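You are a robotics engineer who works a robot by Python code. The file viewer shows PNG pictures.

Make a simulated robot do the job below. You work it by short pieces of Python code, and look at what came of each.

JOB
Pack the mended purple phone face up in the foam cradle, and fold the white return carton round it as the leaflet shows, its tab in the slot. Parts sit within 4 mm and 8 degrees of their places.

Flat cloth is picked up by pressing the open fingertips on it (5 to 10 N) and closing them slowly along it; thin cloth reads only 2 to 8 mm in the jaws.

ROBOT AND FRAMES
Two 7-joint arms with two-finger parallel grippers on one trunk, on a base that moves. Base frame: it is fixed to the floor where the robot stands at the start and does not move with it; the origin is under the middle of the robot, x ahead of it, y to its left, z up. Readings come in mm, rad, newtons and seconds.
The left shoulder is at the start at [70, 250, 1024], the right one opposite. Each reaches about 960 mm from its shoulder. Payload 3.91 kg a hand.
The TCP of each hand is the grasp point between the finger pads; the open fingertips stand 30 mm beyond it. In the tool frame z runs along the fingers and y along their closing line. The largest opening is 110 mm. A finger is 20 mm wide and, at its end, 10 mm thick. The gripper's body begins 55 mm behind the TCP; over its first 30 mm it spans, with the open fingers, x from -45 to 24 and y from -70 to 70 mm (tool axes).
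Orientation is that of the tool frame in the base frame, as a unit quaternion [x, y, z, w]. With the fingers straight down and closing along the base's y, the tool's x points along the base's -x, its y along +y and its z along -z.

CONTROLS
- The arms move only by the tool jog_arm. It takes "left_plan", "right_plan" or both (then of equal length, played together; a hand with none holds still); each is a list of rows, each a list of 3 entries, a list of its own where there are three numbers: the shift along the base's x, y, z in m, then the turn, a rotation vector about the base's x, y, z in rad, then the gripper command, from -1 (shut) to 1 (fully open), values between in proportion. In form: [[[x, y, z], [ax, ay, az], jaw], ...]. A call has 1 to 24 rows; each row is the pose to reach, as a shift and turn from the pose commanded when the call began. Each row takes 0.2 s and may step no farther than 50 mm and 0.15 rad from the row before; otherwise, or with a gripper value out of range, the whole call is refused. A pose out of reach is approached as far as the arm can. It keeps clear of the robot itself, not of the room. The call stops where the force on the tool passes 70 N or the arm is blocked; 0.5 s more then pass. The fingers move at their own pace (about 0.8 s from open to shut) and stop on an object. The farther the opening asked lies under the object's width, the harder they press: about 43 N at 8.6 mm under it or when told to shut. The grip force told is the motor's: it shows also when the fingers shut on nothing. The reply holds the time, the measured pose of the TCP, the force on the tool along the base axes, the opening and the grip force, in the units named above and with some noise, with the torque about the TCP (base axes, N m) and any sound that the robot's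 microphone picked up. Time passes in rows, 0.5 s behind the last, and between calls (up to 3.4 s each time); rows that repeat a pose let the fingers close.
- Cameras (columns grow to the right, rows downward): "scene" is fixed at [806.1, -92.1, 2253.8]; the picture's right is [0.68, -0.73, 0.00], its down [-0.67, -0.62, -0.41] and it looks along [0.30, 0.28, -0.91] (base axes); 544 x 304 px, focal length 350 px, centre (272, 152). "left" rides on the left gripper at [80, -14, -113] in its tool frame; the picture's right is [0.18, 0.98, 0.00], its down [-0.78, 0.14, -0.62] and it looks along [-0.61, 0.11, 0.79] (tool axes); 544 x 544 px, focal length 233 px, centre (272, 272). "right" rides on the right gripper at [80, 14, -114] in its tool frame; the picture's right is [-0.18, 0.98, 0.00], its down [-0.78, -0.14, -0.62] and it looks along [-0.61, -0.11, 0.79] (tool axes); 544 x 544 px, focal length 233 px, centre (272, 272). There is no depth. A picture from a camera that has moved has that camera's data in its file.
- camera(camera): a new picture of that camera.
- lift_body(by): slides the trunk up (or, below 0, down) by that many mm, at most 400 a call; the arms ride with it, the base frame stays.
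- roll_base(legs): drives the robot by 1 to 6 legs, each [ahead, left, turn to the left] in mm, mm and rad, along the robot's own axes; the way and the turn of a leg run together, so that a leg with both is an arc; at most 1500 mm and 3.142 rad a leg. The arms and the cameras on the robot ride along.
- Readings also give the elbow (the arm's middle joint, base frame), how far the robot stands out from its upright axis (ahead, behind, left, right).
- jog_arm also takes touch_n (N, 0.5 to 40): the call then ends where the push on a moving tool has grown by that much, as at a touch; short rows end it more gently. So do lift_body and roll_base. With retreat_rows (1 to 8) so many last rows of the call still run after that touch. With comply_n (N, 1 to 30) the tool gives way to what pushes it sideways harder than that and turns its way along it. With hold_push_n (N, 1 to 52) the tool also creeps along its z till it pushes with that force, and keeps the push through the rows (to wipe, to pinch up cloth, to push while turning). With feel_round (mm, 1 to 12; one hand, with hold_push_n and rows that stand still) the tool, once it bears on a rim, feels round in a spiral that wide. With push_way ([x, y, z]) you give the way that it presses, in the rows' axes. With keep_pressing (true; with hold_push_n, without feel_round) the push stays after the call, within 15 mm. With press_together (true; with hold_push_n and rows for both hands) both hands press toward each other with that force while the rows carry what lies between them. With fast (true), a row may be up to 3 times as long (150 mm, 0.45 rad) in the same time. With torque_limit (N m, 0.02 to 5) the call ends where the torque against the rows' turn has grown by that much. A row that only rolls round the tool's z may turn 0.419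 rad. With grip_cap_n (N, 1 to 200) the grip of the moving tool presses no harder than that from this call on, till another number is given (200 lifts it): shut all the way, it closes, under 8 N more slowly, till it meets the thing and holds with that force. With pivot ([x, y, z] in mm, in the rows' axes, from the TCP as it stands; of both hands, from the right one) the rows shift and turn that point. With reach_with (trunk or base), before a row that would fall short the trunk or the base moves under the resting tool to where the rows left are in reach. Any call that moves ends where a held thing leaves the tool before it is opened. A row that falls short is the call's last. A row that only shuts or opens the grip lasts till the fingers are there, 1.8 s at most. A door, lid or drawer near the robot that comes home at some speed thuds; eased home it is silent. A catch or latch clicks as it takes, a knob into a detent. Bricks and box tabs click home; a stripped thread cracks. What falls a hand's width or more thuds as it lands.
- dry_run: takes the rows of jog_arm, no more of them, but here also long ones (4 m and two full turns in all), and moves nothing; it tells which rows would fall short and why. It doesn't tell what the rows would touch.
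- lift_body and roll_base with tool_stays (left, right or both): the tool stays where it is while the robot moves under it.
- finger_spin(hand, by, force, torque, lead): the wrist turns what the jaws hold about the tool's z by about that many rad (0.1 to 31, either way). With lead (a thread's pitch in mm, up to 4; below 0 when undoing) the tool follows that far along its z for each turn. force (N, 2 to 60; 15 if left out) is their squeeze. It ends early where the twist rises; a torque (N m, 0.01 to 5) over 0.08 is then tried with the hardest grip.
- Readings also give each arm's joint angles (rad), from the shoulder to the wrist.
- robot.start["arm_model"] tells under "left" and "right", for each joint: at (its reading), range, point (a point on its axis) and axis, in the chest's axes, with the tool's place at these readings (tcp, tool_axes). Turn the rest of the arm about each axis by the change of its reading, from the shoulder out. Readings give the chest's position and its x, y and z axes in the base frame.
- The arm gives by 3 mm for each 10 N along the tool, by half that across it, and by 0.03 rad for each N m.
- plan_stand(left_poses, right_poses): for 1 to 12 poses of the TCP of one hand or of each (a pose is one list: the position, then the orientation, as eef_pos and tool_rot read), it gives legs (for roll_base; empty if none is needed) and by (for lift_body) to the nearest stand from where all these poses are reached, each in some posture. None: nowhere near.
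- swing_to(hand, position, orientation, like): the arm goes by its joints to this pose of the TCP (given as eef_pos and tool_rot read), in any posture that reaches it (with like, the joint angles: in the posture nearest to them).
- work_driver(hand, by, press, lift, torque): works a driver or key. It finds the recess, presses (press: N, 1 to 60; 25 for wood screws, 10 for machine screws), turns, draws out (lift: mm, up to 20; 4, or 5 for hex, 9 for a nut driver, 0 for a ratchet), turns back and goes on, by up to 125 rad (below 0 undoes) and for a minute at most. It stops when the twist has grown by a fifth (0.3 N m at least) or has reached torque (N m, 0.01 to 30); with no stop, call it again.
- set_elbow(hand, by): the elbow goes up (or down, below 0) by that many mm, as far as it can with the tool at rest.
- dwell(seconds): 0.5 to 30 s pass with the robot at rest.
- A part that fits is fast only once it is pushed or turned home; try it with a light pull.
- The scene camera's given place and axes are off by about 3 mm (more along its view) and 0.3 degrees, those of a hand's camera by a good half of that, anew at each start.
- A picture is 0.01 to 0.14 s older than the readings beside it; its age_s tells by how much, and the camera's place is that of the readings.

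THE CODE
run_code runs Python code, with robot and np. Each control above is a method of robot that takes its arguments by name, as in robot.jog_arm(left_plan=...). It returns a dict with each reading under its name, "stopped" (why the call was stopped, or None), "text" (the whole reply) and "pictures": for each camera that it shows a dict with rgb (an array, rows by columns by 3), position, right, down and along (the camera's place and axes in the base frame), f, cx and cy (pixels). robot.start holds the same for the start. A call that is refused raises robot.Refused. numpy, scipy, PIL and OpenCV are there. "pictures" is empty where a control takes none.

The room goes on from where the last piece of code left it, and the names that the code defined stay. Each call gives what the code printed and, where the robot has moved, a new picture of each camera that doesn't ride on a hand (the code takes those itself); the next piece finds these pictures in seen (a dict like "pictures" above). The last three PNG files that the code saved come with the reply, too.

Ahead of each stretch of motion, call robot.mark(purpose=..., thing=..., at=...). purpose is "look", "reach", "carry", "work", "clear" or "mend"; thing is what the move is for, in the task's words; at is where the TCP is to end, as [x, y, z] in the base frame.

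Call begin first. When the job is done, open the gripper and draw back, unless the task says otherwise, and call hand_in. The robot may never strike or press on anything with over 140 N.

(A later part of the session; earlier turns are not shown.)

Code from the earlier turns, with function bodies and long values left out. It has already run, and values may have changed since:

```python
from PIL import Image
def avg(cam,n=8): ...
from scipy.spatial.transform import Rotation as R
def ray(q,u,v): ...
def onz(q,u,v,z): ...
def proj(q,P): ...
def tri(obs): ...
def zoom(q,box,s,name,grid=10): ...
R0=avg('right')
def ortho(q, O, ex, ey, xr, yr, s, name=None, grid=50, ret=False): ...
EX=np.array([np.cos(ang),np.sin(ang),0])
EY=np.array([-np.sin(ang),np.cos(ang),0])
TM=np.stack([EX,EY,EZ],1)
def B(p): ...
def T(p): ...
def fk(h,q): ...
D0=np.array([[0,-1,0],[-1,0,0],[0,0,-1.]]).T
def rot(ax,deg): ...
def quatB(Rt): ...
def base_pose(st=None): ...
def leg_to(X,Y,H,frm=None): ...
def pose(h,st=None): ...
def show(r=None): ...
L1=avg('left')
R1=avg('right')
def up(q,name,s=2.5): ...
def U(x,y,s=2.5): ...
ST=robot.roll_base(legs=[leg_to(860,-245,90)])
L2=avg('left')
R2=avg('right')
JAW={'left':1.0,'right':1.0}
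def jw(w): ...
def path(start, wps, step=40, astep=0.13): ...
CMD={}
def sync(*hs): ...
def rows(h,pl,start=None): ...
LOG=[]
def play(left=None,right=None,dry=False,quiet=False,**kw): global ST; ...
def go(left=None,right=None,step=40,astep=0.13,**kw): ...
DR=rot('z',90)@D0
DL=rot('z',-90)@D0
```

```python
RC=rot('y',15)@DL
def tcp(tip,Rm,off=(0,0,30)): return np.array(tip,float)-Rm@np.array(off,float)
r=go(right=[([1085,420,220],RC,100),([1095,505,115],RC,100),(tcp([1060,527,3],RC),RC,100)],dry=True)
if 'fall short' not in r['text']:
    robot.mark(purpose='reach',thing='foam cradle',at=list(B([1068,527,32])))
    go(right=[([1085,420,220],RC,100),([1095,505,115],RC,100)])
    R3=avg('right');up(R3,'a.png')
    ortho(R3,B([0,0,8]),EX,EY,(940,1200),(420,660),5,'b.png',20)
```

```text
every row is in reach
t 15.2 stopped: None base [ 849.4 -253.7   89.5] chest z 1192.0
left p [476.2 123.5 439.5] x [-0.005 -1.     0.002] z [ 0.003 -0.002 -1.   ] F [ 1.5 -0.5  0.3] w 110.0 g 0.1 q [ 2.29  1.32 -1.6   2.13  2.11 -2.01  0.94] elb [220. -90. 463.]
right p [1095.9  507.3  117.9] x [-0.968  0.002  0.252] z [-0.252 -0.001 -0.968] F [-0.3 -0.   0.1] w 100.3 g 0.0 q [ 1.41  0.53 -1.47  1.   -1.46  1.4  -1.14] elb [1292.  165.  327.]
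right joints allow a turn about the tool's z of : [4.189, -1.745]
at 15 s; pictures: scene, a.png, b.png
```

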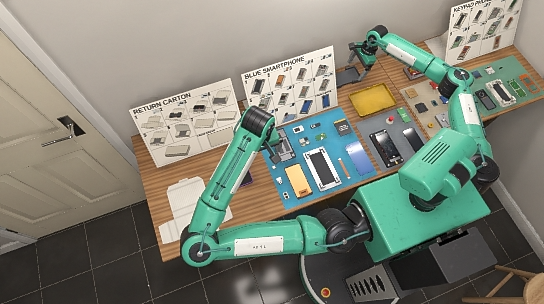

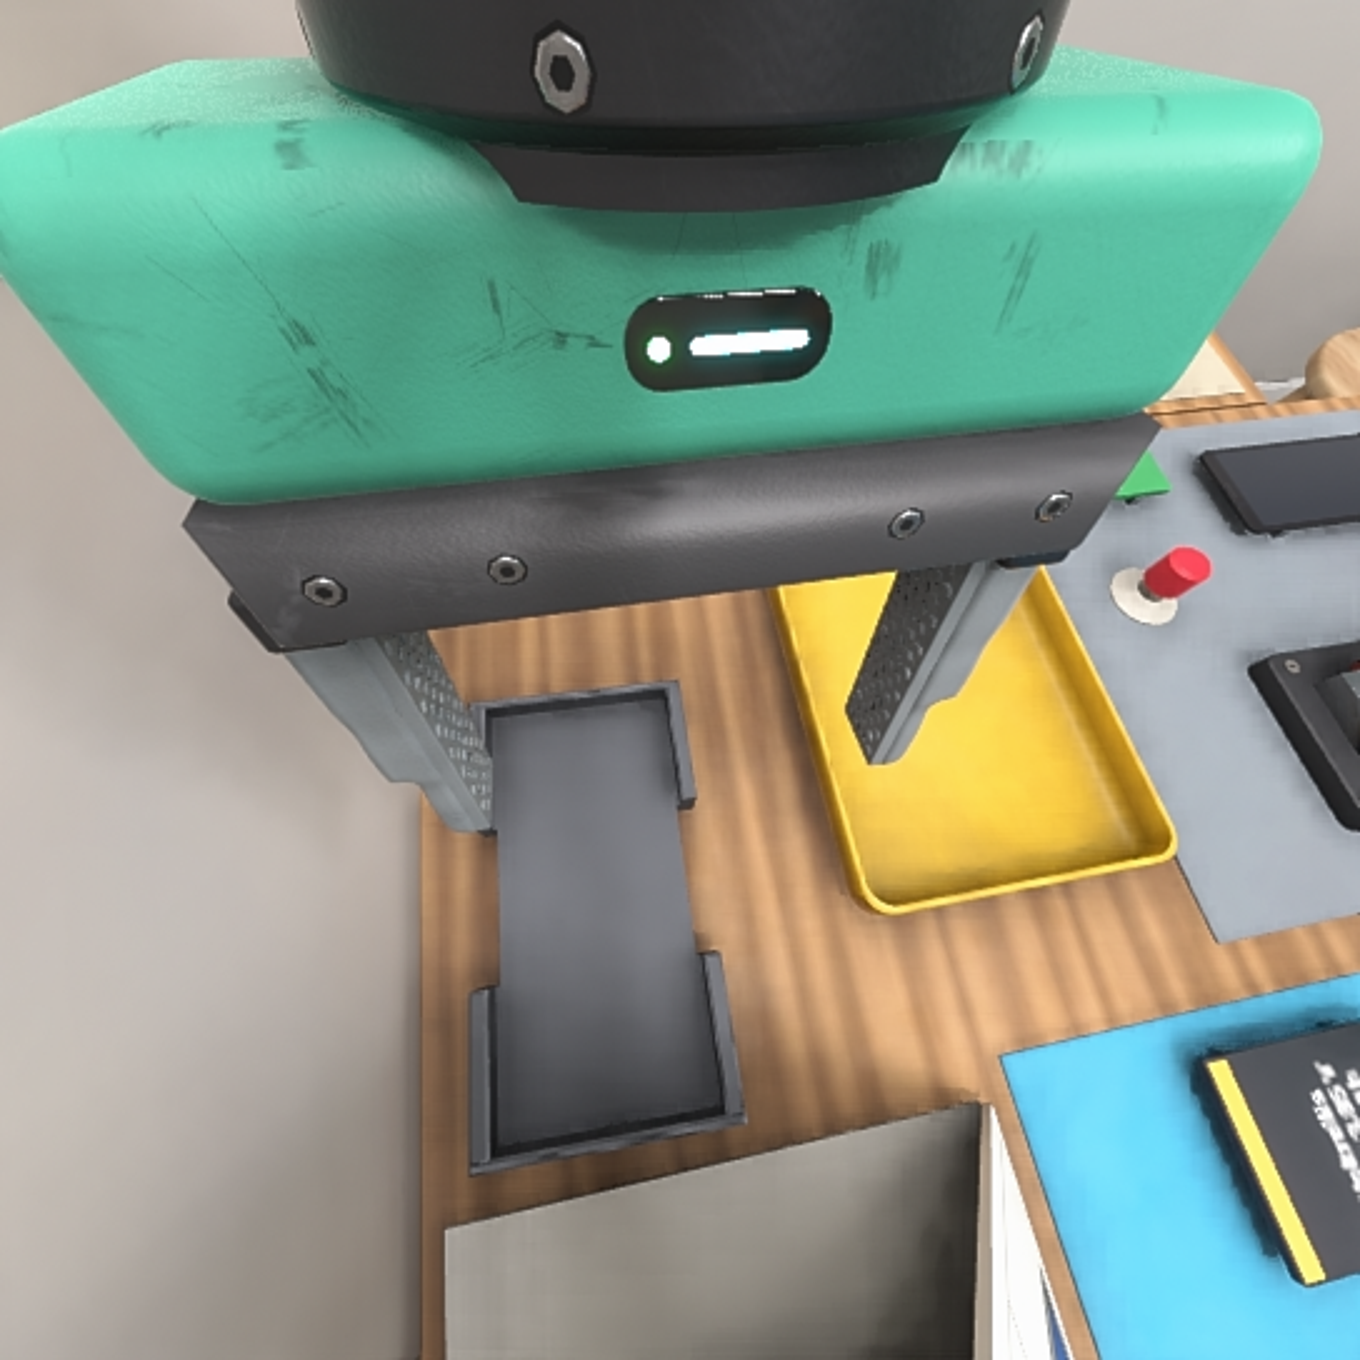

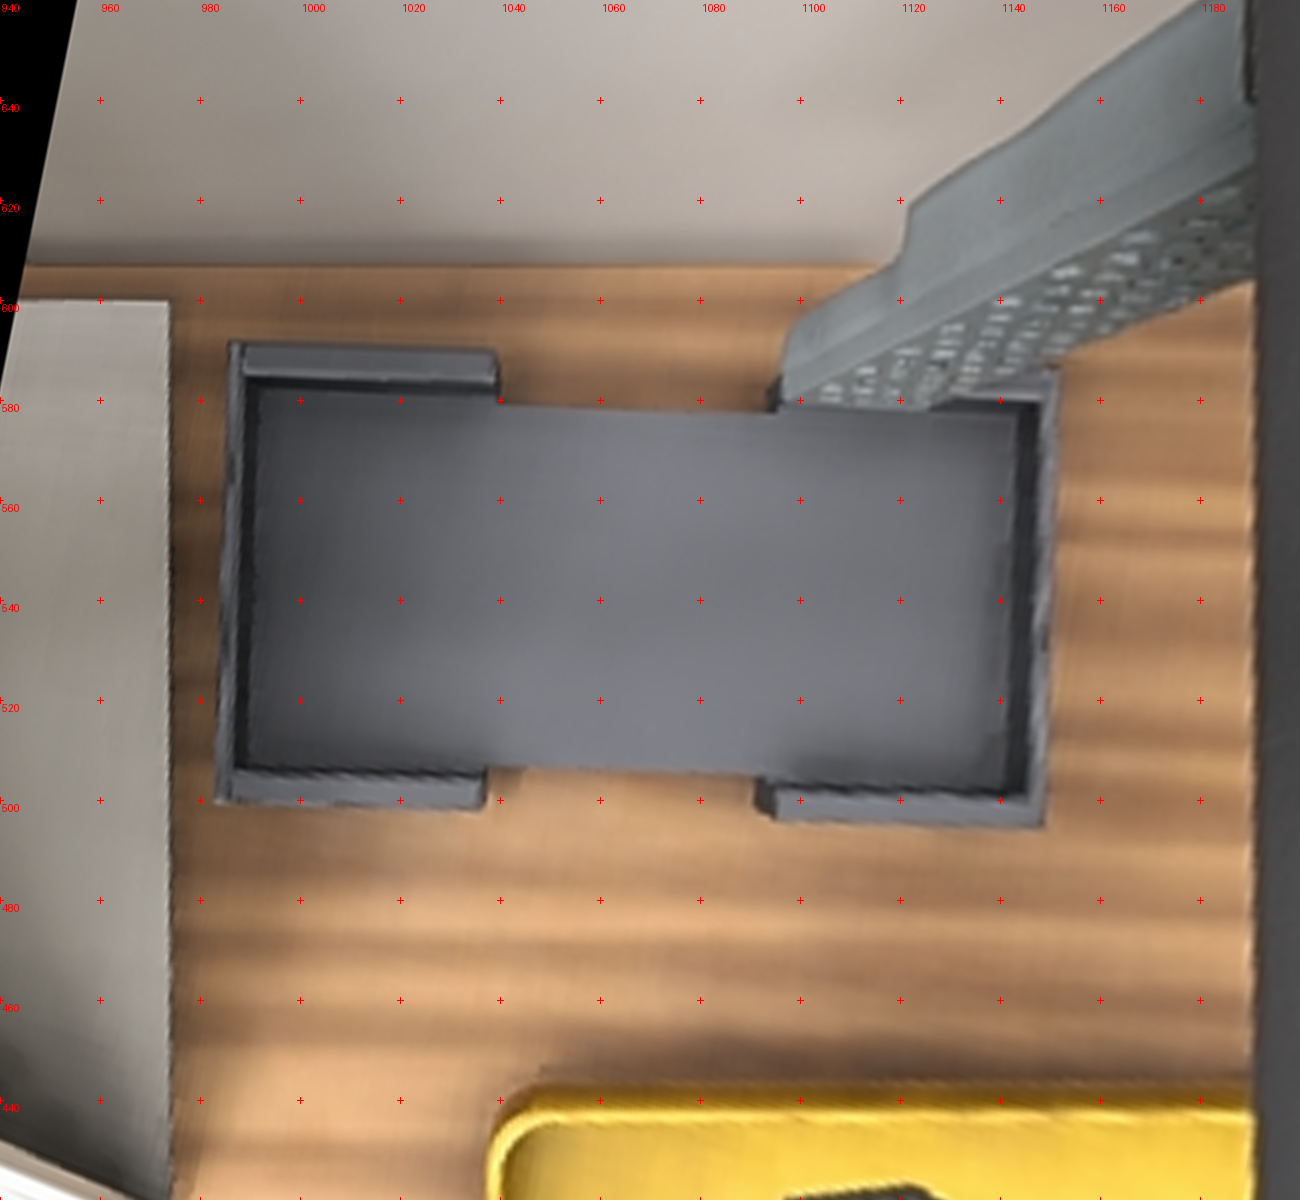

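```python
def Tz(q,x,y,z=-3,s=2.5): return T(onz(q,*U(x,y,s),809+z)).round(1)
print('mat corner',Tz(R1,808,811),Tz(L2,749,1181),Tz(R2,200,1222),T(tri([(L2,*U(749,1181)),(R2,*U(200,1222))])[0]))
print('mat far right',Tz(L2,1207,812),Tz(R2,705,703),Tz(R3,1001,1055),T(tri([(L2,*U(1207,812)),(R2,*U(705,703)),(R3,*U(1001,1055))])[0]))
print('table corner',Tz(L1,679,908),Tz(L2,87,1058),Tz(R2,1158,1018))
print('back edge',Tz(R3,421,900),Tz(R3,421,1300))
print('skirting',Tz(L1,703,752,-809),Tz(L2,276,768,-809),Tz(R0,185,872,-809),Tz(R0,300,738,-809))
# gripper outline in tool frame
p,Rm=pose('right')
def toolray(q,h,x,y,st=None):
    p,Rm=pose(h,st);o,d=ray(q,*U(x,y));return Rm.T@(T(o)-p),Rm.T@(d@TM)
for nm,xy,ax,val in [('rail bl',(275,652),2,-55),('rail br',(1075,546),2,-55),('rail tl',(182,523),0,20),('rail tr',(1160,425),0,20),('green',(150,470),0,22),('green',(1180,385),0,22),('green',(1322,130),0,22),('tip',(490,832),2,30),('tip',(872,765),2,30),('tip',(845,710),2,30),('tipo',(450,830),2,30),('tipo',(895,762),2,30),('step',(388,781),0,10),('step',(415,783),0,10),('step',(958,697),0,10),('root',(283,652),0,10)]:
    o,d=toolray(R3,'right',*xy);print(nm,(o+d*(val-o[ax])/d[ax]).round(1))
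zoom(R2,(205,280,285,320),14,'a.png');zoom(L2,(0,235,70,280),14,'b.png')
```

```text
mat corner [542.  24.  -3.] [544.4  26.8  -3. ] [542.9  24.5  -3. ] [544.169  25.639  -1.169]
mat far right [979.2 395.6  -3. ] [980.8 394.9  -3. ] [982.9 399.1  -3. ] [981.828 397.457  -6.334]
table corner [10.7  5.5 -3. ] [15.2  9.7 -3. ] [1283.4   12.8   -3. ]
back edge [1075.1  610.7   -3. ] [954.3 610.8  -3. ]
skirting [ -38.8  602.  -809. ] [-690.7  612.  -809. ] [ -31.   607.8 -809. ] [ 309.4  589.7 -809. ]
rail bl [ 20.2  59.8 -55. ]
rail br [ 19.3 -59.3 -55. ]
rail tl [ 20.   58.5 -75.7]
rail tr [ 20.  -59.  -75.3]
green [ 22.   56.1 -83. ]
green [ 22.  -55.6 -81.6]
green [  22.   -52.6 -103.9]
tip [10.3 53.  30. ]
tip [  9.1 -52.8  30. ]
tip [-10.3 -51.9  30. ]
tipo [ 7.9 63.3 30. ]
tipo [  9.4 -59.6  30. ]
step [10.  66.5 -1.9]
step [10.  61.8  0.6]
step [ 10.  -66.1  -0.4]
root [ 10.   66.3 -44.6]
at 15 s; pictures: a.png, b.png
```

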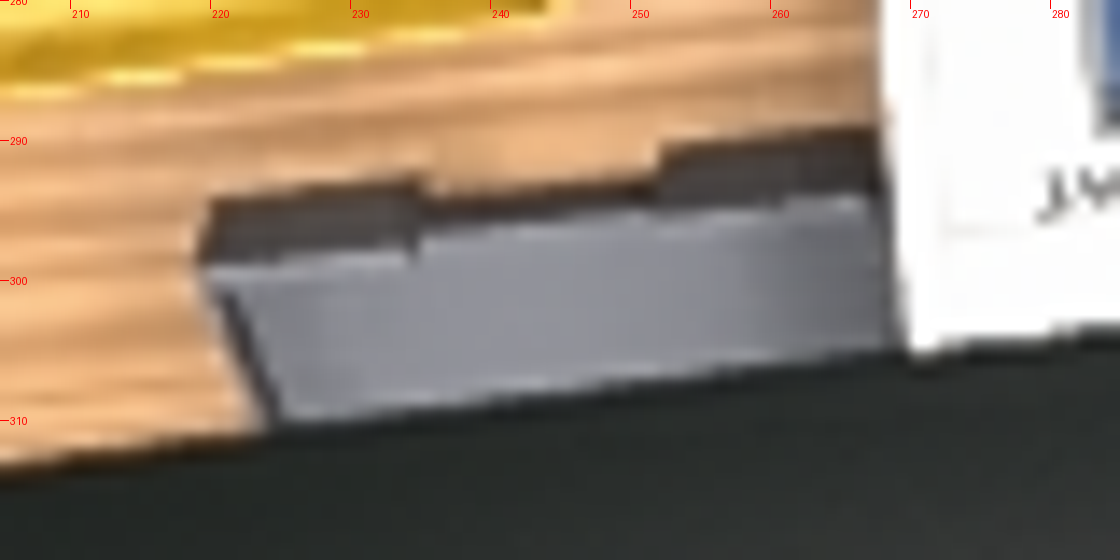

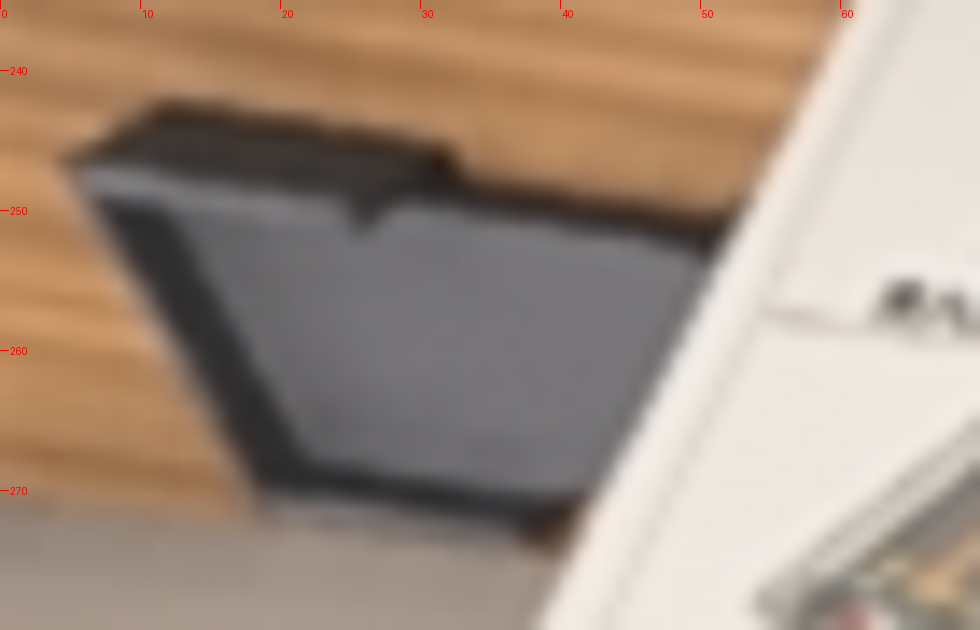

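```python
def tt(*o):
    P,e=tri(o);return T(P).round(1),np.round(e,1)
print('bottom',tt((R2,220.3,294.3),(L2,11.5,242)))
print('top',tt((R2,218.8,299),(L2,4.3,246.3),(R3,*U(678,681))))
def onplane(q,u,v,ax,val):
    o,d=ray(q,u,v);o=T(o);d=d@TM;return (o+d*(val-o[ax])/d[ax]).round(1)
b=onplane(R2,228,293.3,2,-3);print(b,onplane(R2,228,298.3,1,b[1]))
b=onplane(R2,244,293.6,2,-3);print(b,onplane(R2,244,295.8,1,b[1]))
ortho(R3,B([0,0,17]),EX,EY,(970,1160),(480,610),7,'a.png',10)
ortho(R3,B([0,0,5]),EX,EY,(970,1160),(480,610),7,'b.png',10)
```

```text
bottom (array([1140.4,  493.4,   -3.4]), array([0.3, 0.3]))
top (array([1143.6,  495.7,   16. ]), array([1.1, 0.3, 1.2]))
[1114.4  493.7   -3. ] [1110.6  493.7   20.7]
[1063.8  504.3   -3. ] [1062.7  504.3    7.4]
at 15 s; pictures: a.png, b.png
```

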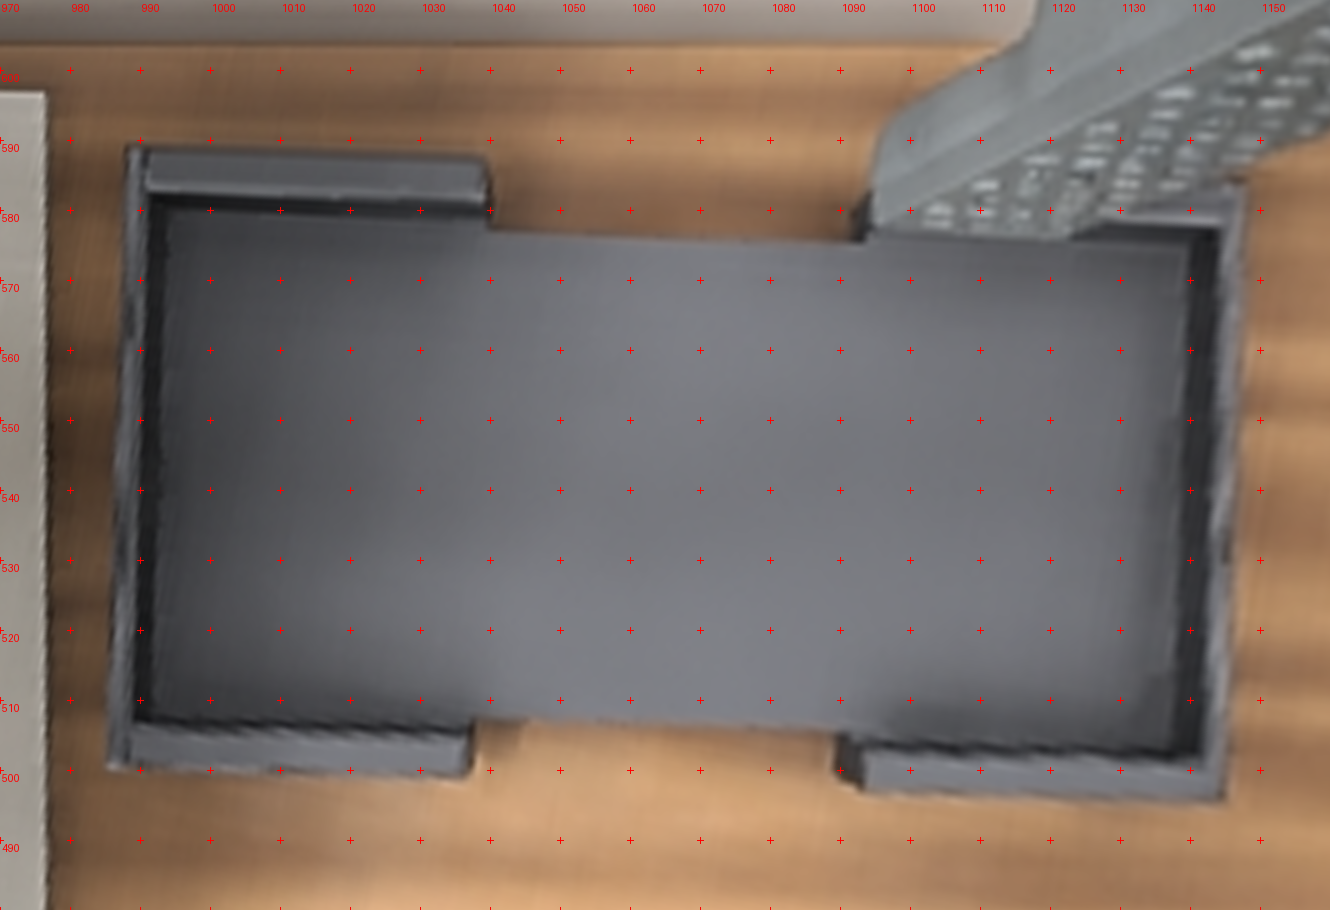

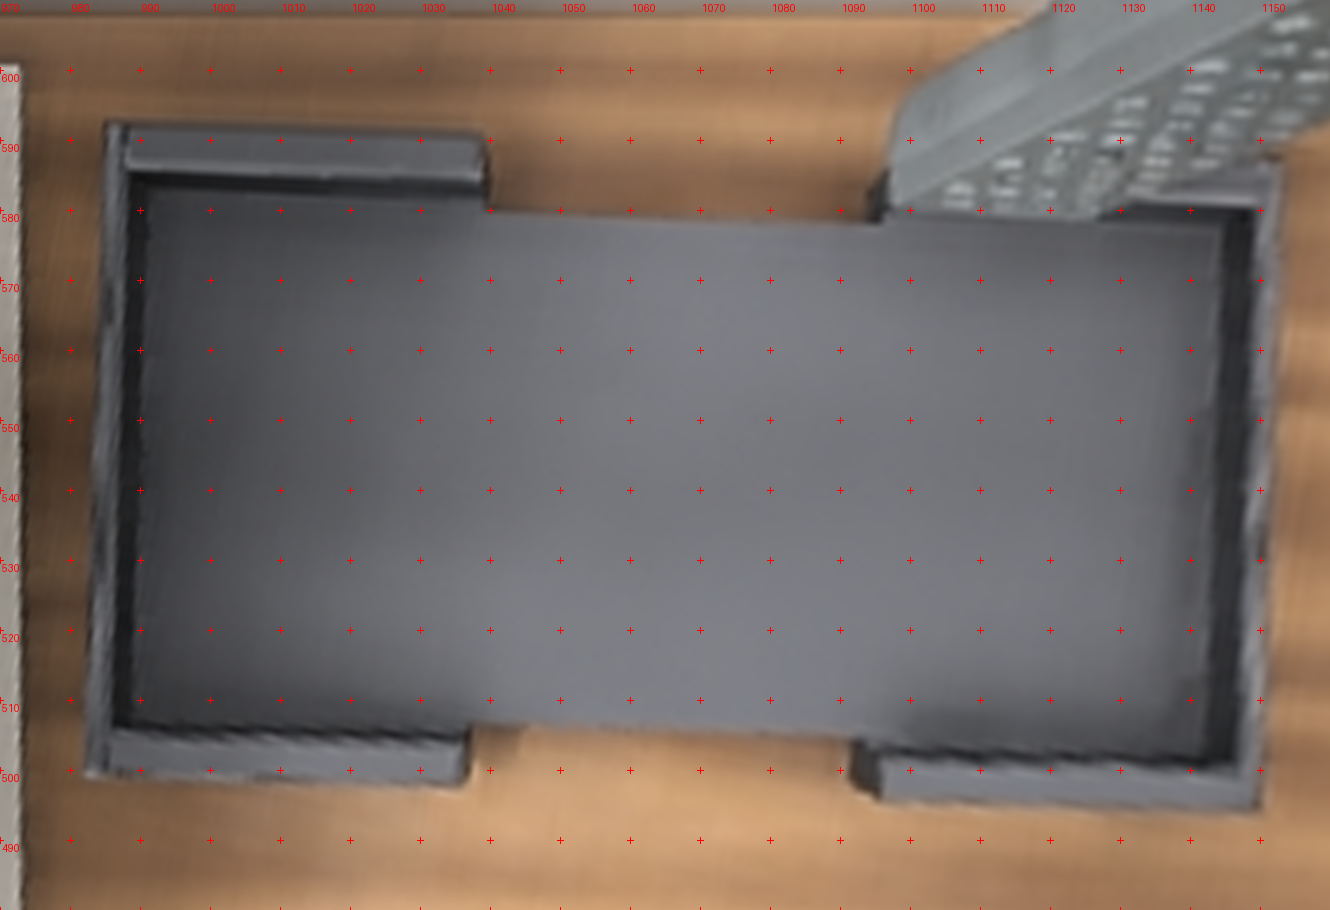

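```python
RC=rot('z',-1.7)@rot('y',12)@DL
sync('right')
go(right=[(tcp([1068,541,45],RC),RC,88),(tcp([1066.5,542.5,22],RC),RC,88,2),(tcp([1066.5,542.5,8],RC),RC,88,2)],step=25)
R4=avg('right',4);up(R4,'a.png')
ortho(R4,B([0,0,18]),EX,EY,(970,1160),(480,610),7,'b.png',10)
print(CMD['right'][0])
```

```text
t 17.6 stopped: None base [ 849.4 -253.7   89.5] chest z 1192.0
left p [475.9 123.6 439.3] x [-0.005 -1.     0.002] z [ 0.003 -0.002 -1.   ] F [ 0.1 -0.2 -0.5] w 110.0 g 0.1 q [ 2.29  1.32 -1.6   2.13  2.11 -2.01  0.94] elb [220. -90. 463.]
right p [1072.3  537.6   36.5] x [-0.977  0.026  0.211] z [-0.211  0.008 -0.977] F [-0.2 -0.3 -0.6] w 88.1 g 0.1 q [ 1.33  0.35 -1.5   0.71 -1.51  1.31 -1.23] elb [1223.  185.  295.]
right joints allow a turn about the tool's z of : [4.189, -1.745]
[1072.735  542.315   37.344]
at 18 s; pictures: scene, a.png, b.png
```

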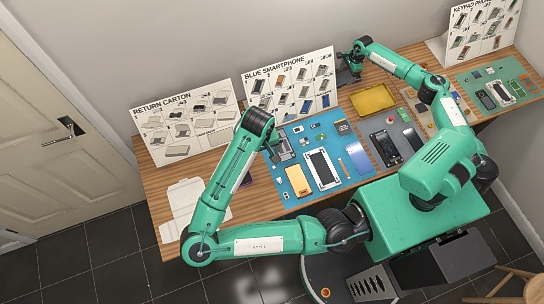

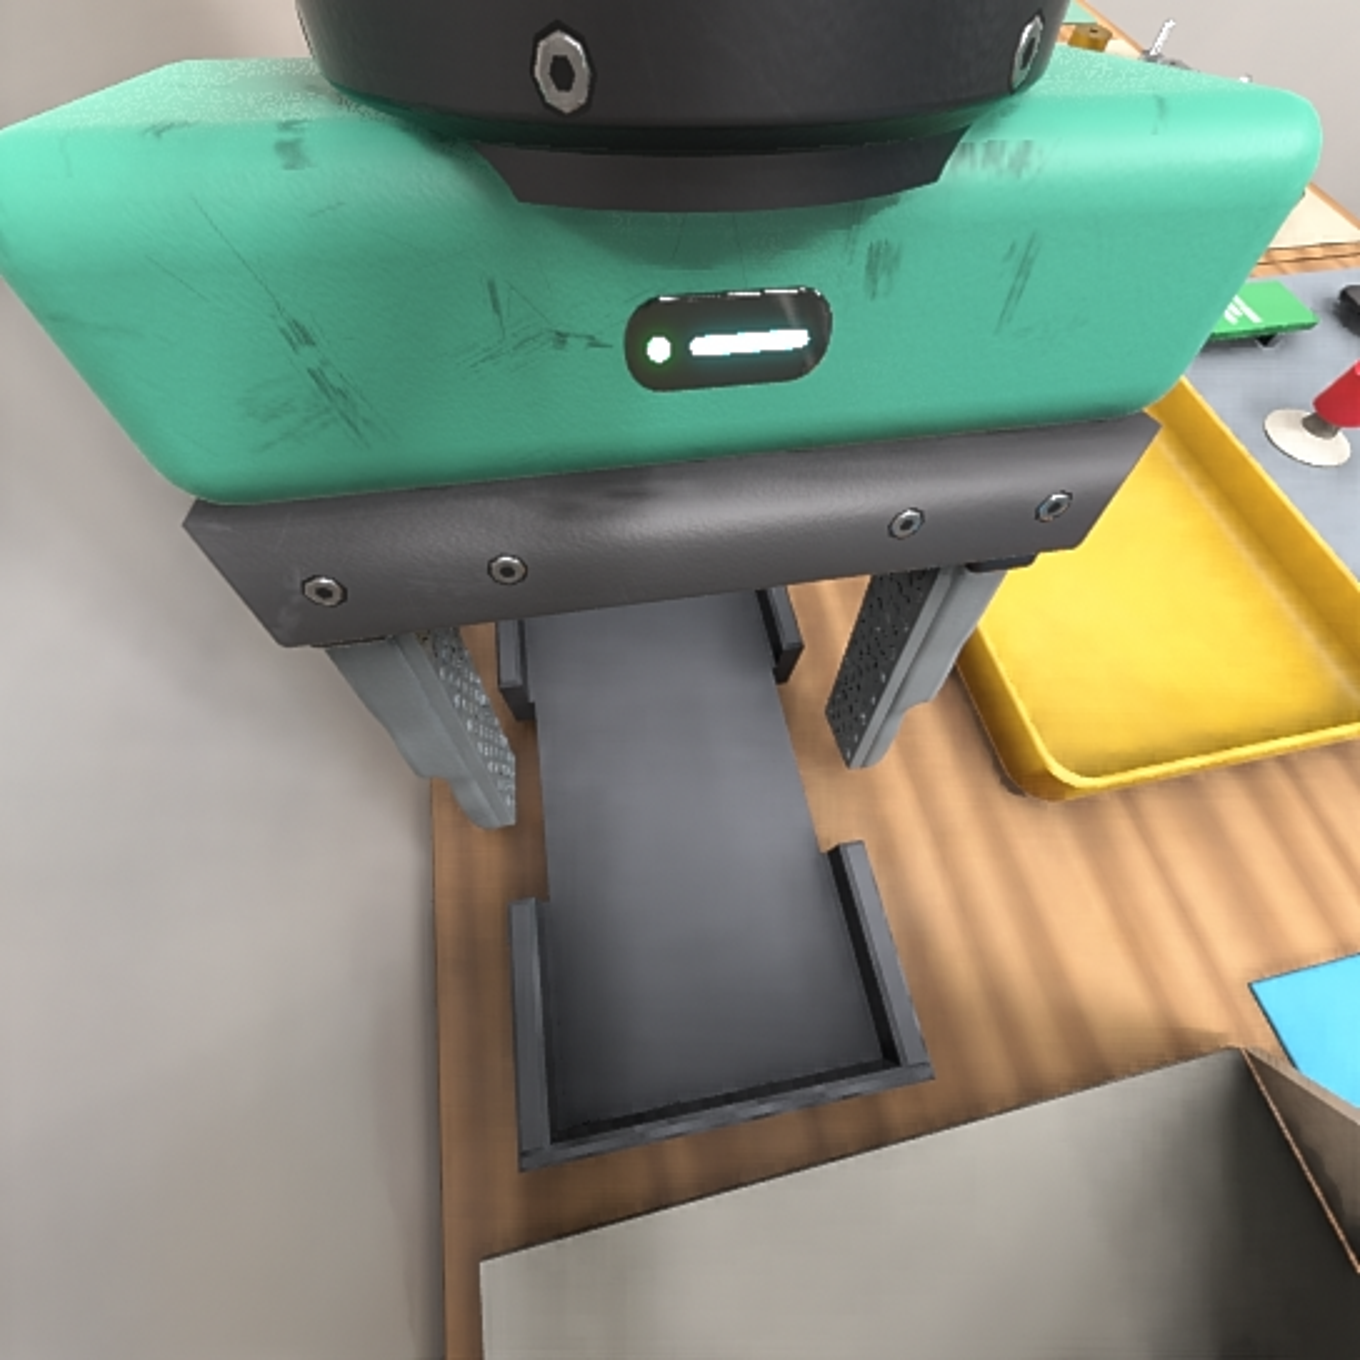

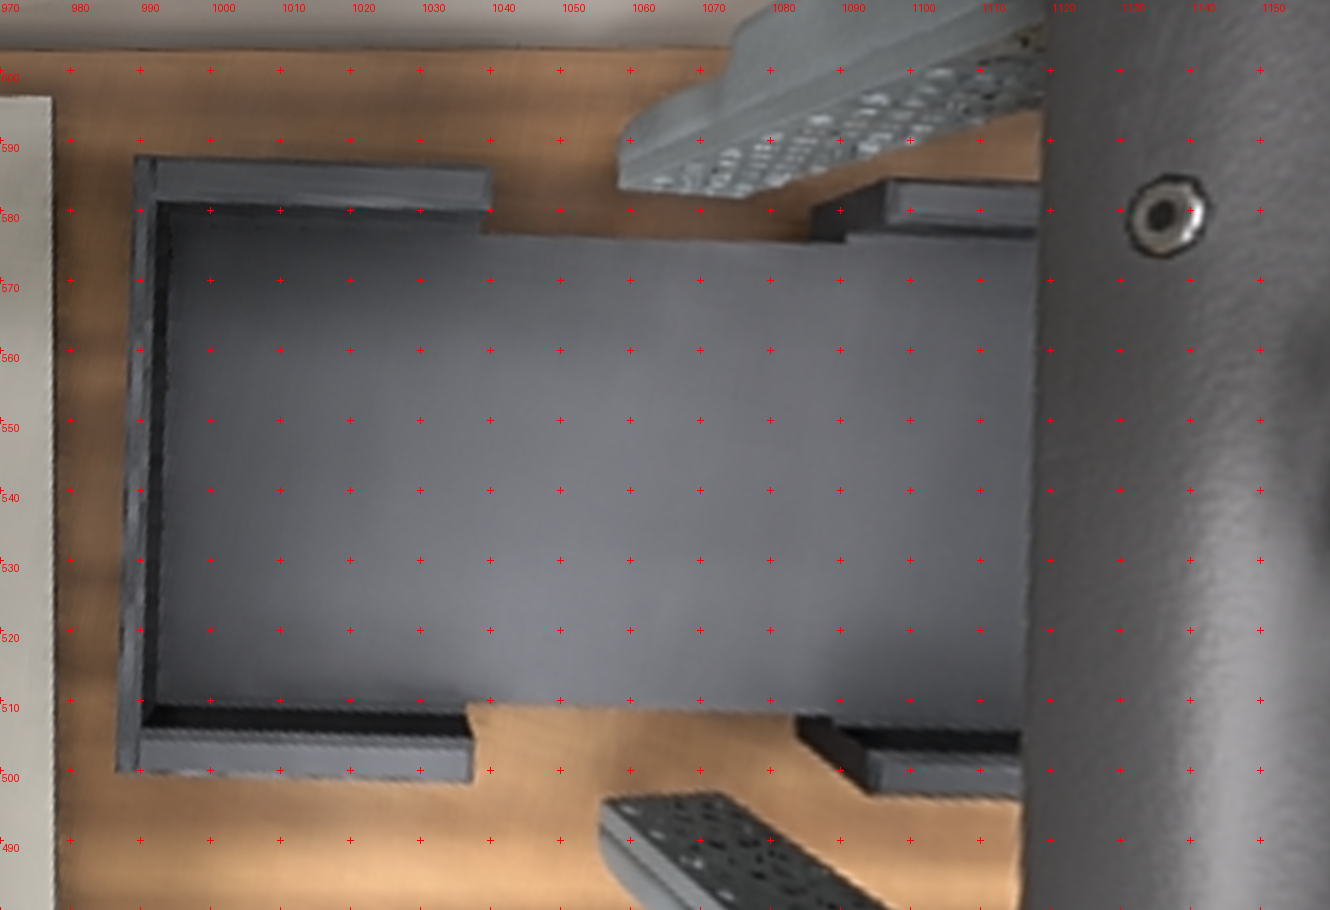

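```python
sync('right')
go(right=[(tcp([1066.5,542.3,5],RC),RC,88),(tcp([1066.5,542.3,-8],RC),RC,88,8)],touch_n=3)
p,Rm=pose('right');print('low corner',p+Rm@[-10,0,30])
```

```text
t 20.1 stopped: stopped in row 9 (right hand): the force on the tool changed by as much as was asked; the commanded pose now lies on the row's line, as far along as the tool got base [ 849.4 -253.7   89.5] chest z 1191.9
left p [475.9 123.7 439.3] x [-0.005 -1.     0.002] z [ 0.003 -0.002 -1.   ] F [ 0.2 -1.   0.2] w 110.0 g 0.0 q [ 2.29  1.32 -1.6   2.13  2.11 -2.01  0.94] elb [220. -90. 463.]
right p [1073.9  544.6   23.4] x [-0.977  0.027  0.211] z [-0.211  0.007 -0.978] F [1.  0.2 0.5] w 88.1 g 0.1 q [ 1.31  0.31 -1.5   0.63 -1.5   1.3  -1.28] elb [1209.  188.  289.]
right joints allow a turn about the tool's z of : [4.189, -1.571]
stopped in row 9 (right hand) : the force on the tool changed by as much as was asked; the commanded pose now lies on the row's line, as far along as the tool got
low corner [1077.33   544.493   -8.034]
at 20 s; pictures: scene
```

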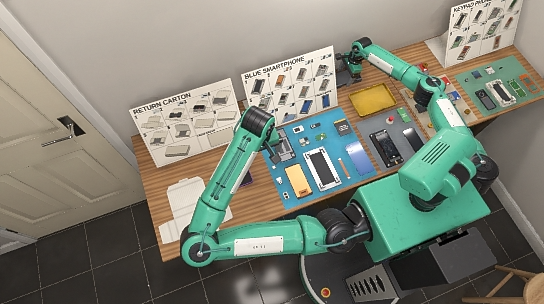

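```python
p=CMD['right'][0]+[0,-1.5,1.2]
go(right=[(p,None,60,2),(p,None,60,4)],grip_cap_n=15)
R5=avg('right',4);up(R5,'a.png');G_cr=pose('right')
if 66<ST['right_grip_width']<77:
    robot.mark(purpose='carry',thing='foam cradle',at=list(B([182,112,26])))
    go(right=[(p+[4,-4,20],None,60,2),(p+[12,-25,70],None,60,2)])
    up(avg('right',2),'b.png')
```

```text
t 22.6 stopped: None base [ 849.4 -253.7   89.5] chest z 1192.0
left p [475.9 123.7 439.3] x [-0.005 -1.     0.002] z [ 0.003 -0.002 -1.   ] F [0.  0.  0.4] w 110.0 g 0.0 q [ 2.29  1.32 -1.6   2.13  2.11 -2.01  0.94] elb [220. -90. 463.]
right p [1073.8  541.7   24.5] x [-0.977  0.029  0.211] z [-0.211  0.    -0.977] F [-0.   0.1  0.7] w 71.4 g 12.5 q [ 1.32  0.32 -1.5   0.64 -1.5   1.3  -1.27] elb [1211.  189.  288.]
left_mean force : [-0.07, -0.14, -0.11]
right_mean force : [-0.27, -0.05, 0.27]
right joints allow a turn about the tool's z of : [4.189, -1.745]
t 23.9 stopped: None base [ 849.4 -253.7   89.5] chest z 1191.9
left p [476.2 123.5 439.5] x [-0.005 -1.     0.002] z [ 0.003 -0.002 -1.   ] F [ 0.3 -0.1  1. ] w 110.0 g 0.0 q [ 2.29  1.32 -1.6   2.13  2.11 -2.01  0.94] elb [220. -90. 463.]
right p [1090.1  516.2   96.1] x [-0.977  0.031  0.213] z [-0.213  0.007 -0.977] F [0.4 0.8 0. ] w 71.4 g 11.5 q [ 1.4   0.49 -1.49  0.95 -1.5   1.38 -1.11] elb [1272.  169.  321.]
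right joints allow a turn about the tool's z of : [4.014, -1.745]
at 24 s; pictures: scene, a.png, b.png
```

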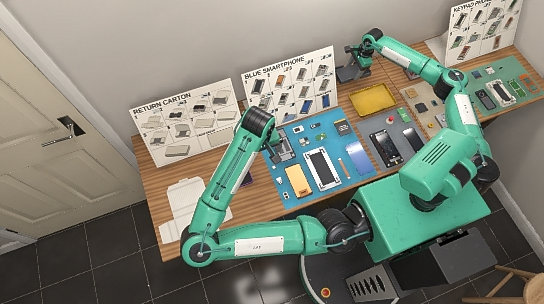

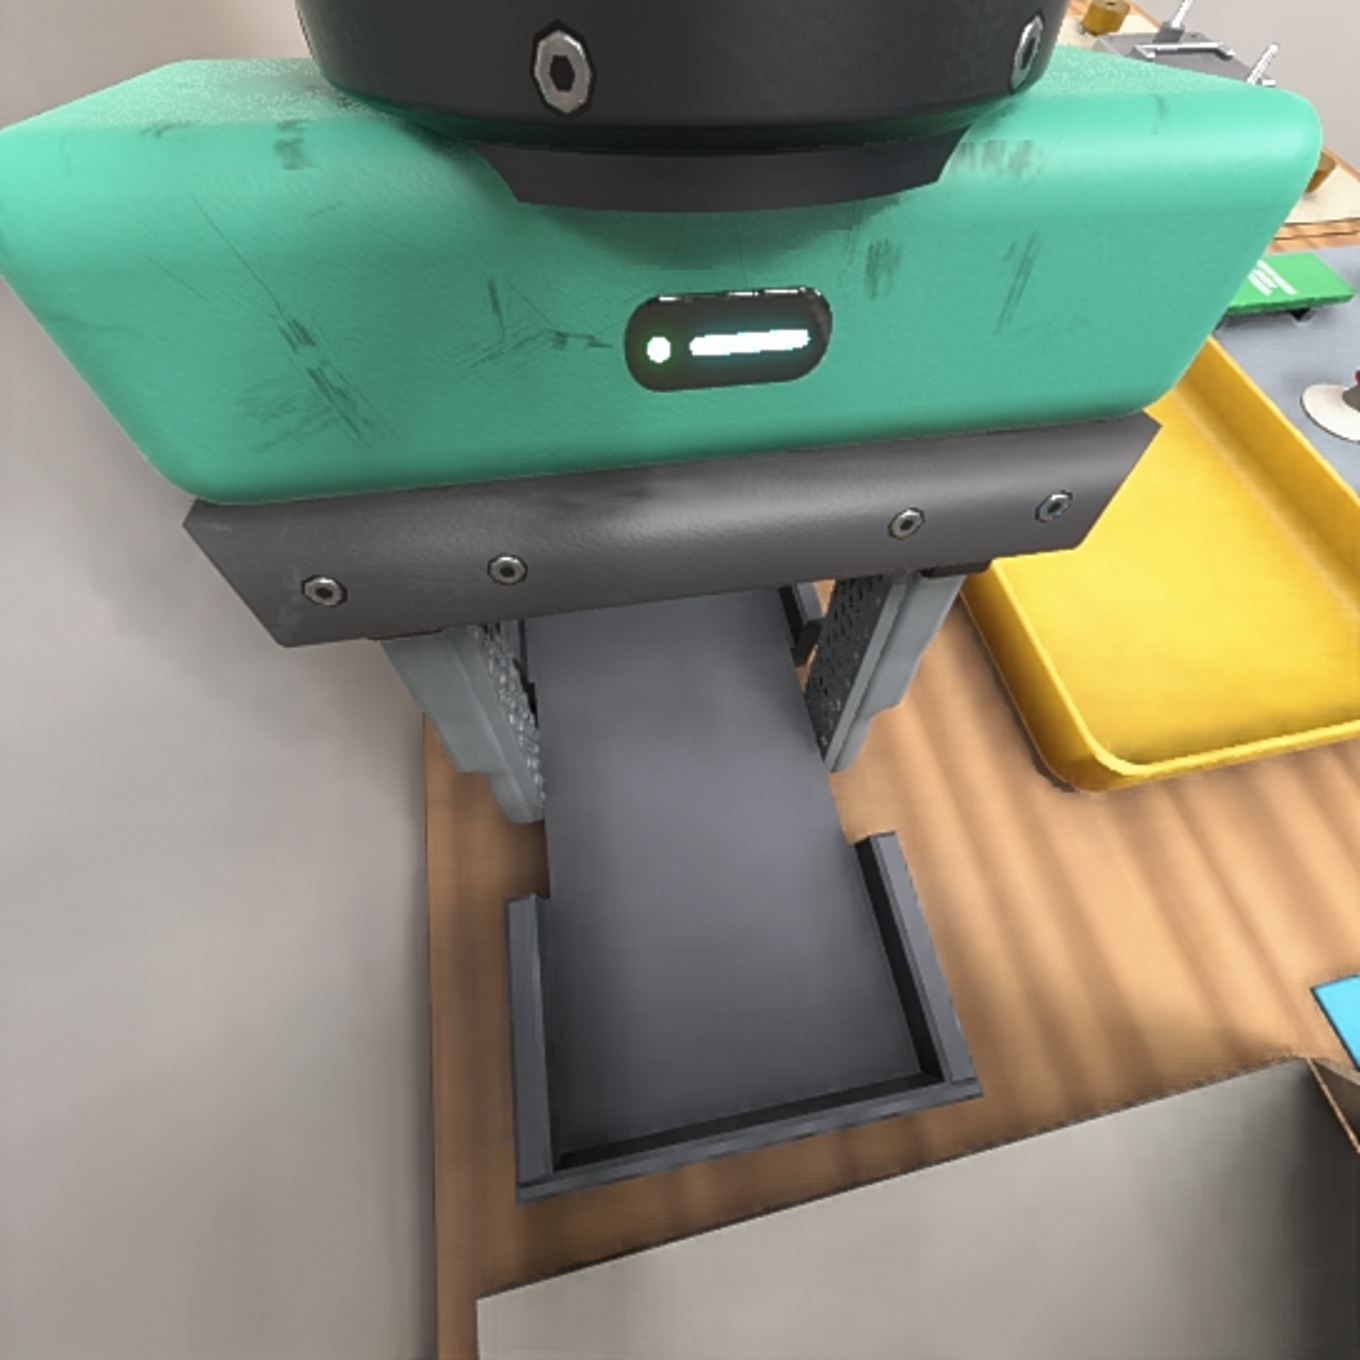

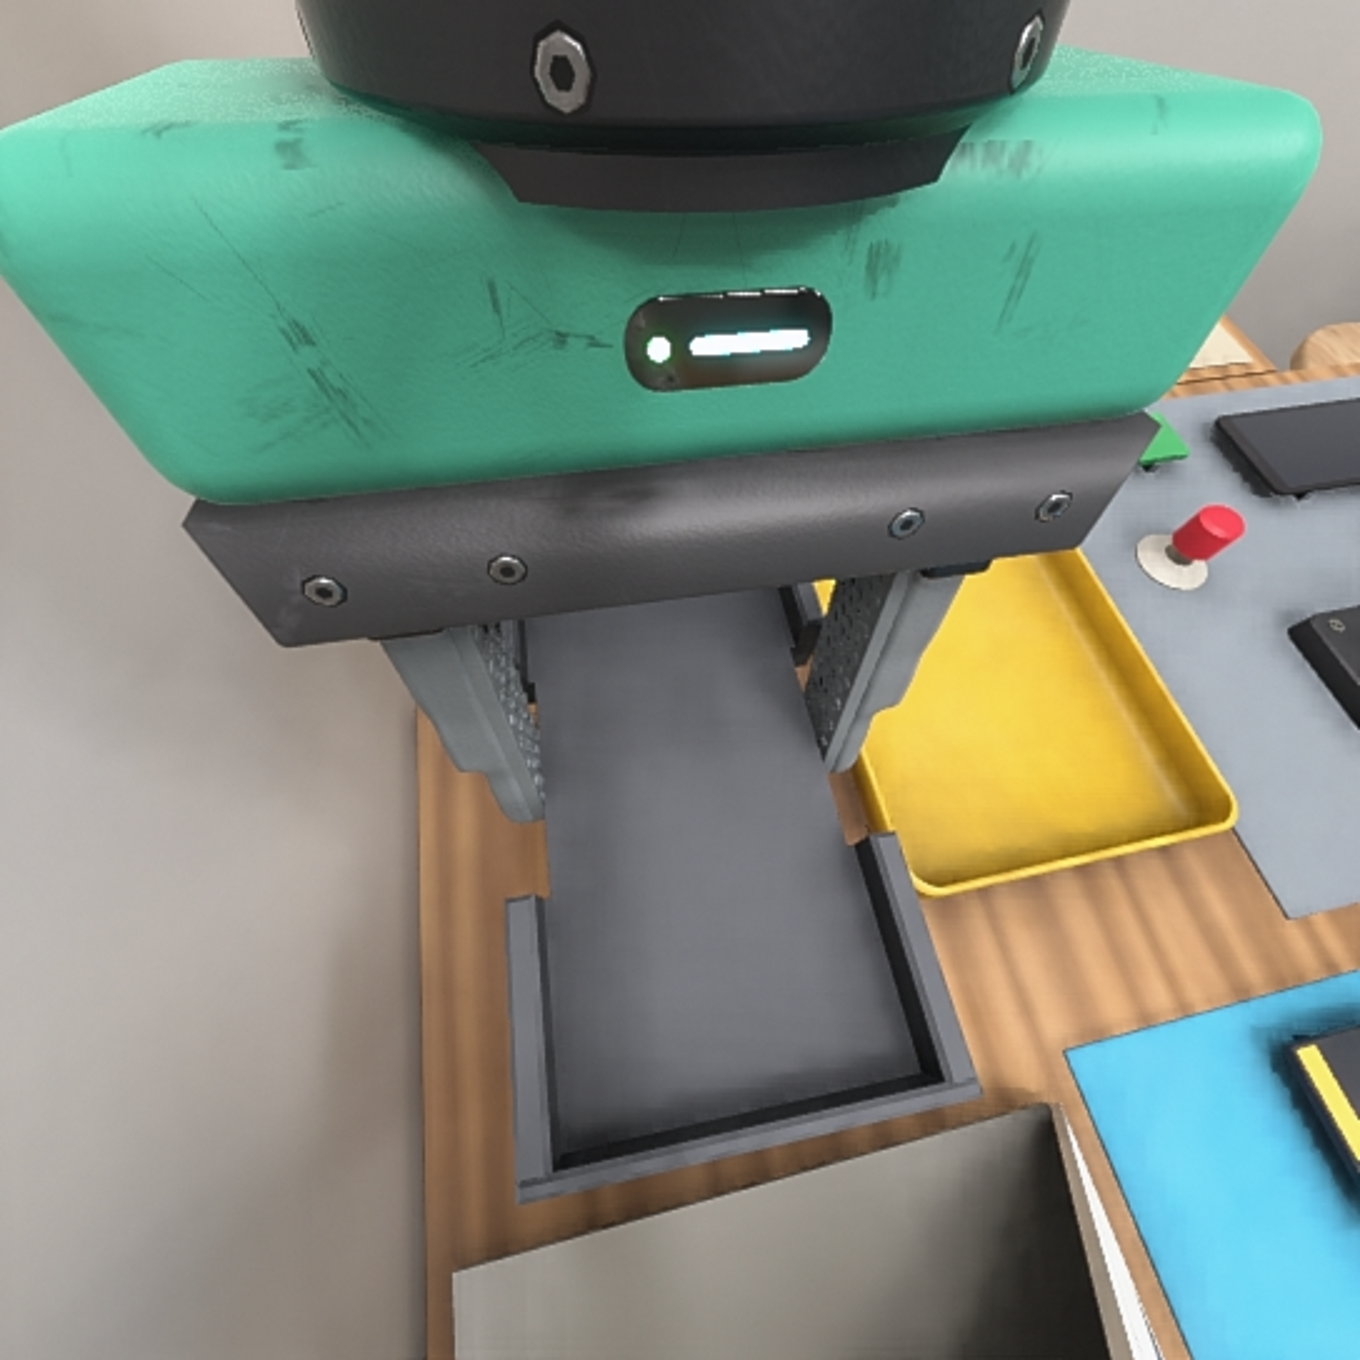

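```python
sync('left')
RC0=rot('y',12)@DL
RLk=rot('x',38)@D0
a=dict(left=[([640,390,235],RLk,110,14)],right=[([1090,420,150],RC0,60),([1060,300,170],RC0,60),([960,240,170],RC0,60)])
r=go(**a,dry=True,step=25)
if 'fall short' not in r['text']:
    go(**a,step=25)
    ST=robot.roll_base(legs=[leg_to(490,-256,90)]);show();sync()
    L3=avg('left');up(L3,'a.png')
    ev=TM@np.array([0,159,250.]);ev/=np.linalg.norm(ev)
    Image.fromarray(ortho(L3,B([85,405,-3]),EX,ev,(-20,450),(-15,310),3.4,ret=True)).save('b.png')
```

```text
every row is in reach
t 28.1 stopped: None base [ 849.4 -253.7   89.5] chest z 1191.5
left p [643.7 388.9 234.1] x [ 0.001 -0.79  -0.613] z [-0.002  0.613 -0.79 ] F [-0.2 -0.4 -0.1] w 110.0 g 0.1 q [ 1.79  0.84 -1.84  1.99  1.02 -1.19  1.31] elb [321.  98. 440.]
right p [960.6 239.9 170.6] x [-0.978  0.004  0.208] z [-0.208  0.003 -0.978] F [0.2 0.4 0.1] w 71.4 g 12.2 q [ 1.46  0.72 -1.51  2.05 -1.6   1.39 -0.25] elb [1355.  124.  350.]
left joints allow a turn about the tool's z of : [4.538, -3.142]
right joints allow a turn about the tool's z of : [3.142, -2.618]
t 30.8 stopped: None base [ 492.8 -257.5   90.4] chest z 1191.4
left p [275.5 384.4 233.3] x [ 0.01  -0.791 -0.612] z [-0.011  0.611 -0.791] F [-0.3  0.4  0.1] w 110.0 g 0.0 q [ 1.79  0.84 -1.84  1.99  1.02 -1.19  1.31] elb [-42.  87. 440.]
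right p [592.7 238.1 169.2] x [-0.978 -0.007  0.209] z [-0.209 -0.003 -0.978] F [-0.6  0.1 -0.9] w 71.4 g 12.7 q [ 1.46  0.72 -1.51  2.05 -1.6   1.39 -0.25] elb [991. 127. 354.]
at 31 s; pictures: scene, a.png, b.png
```

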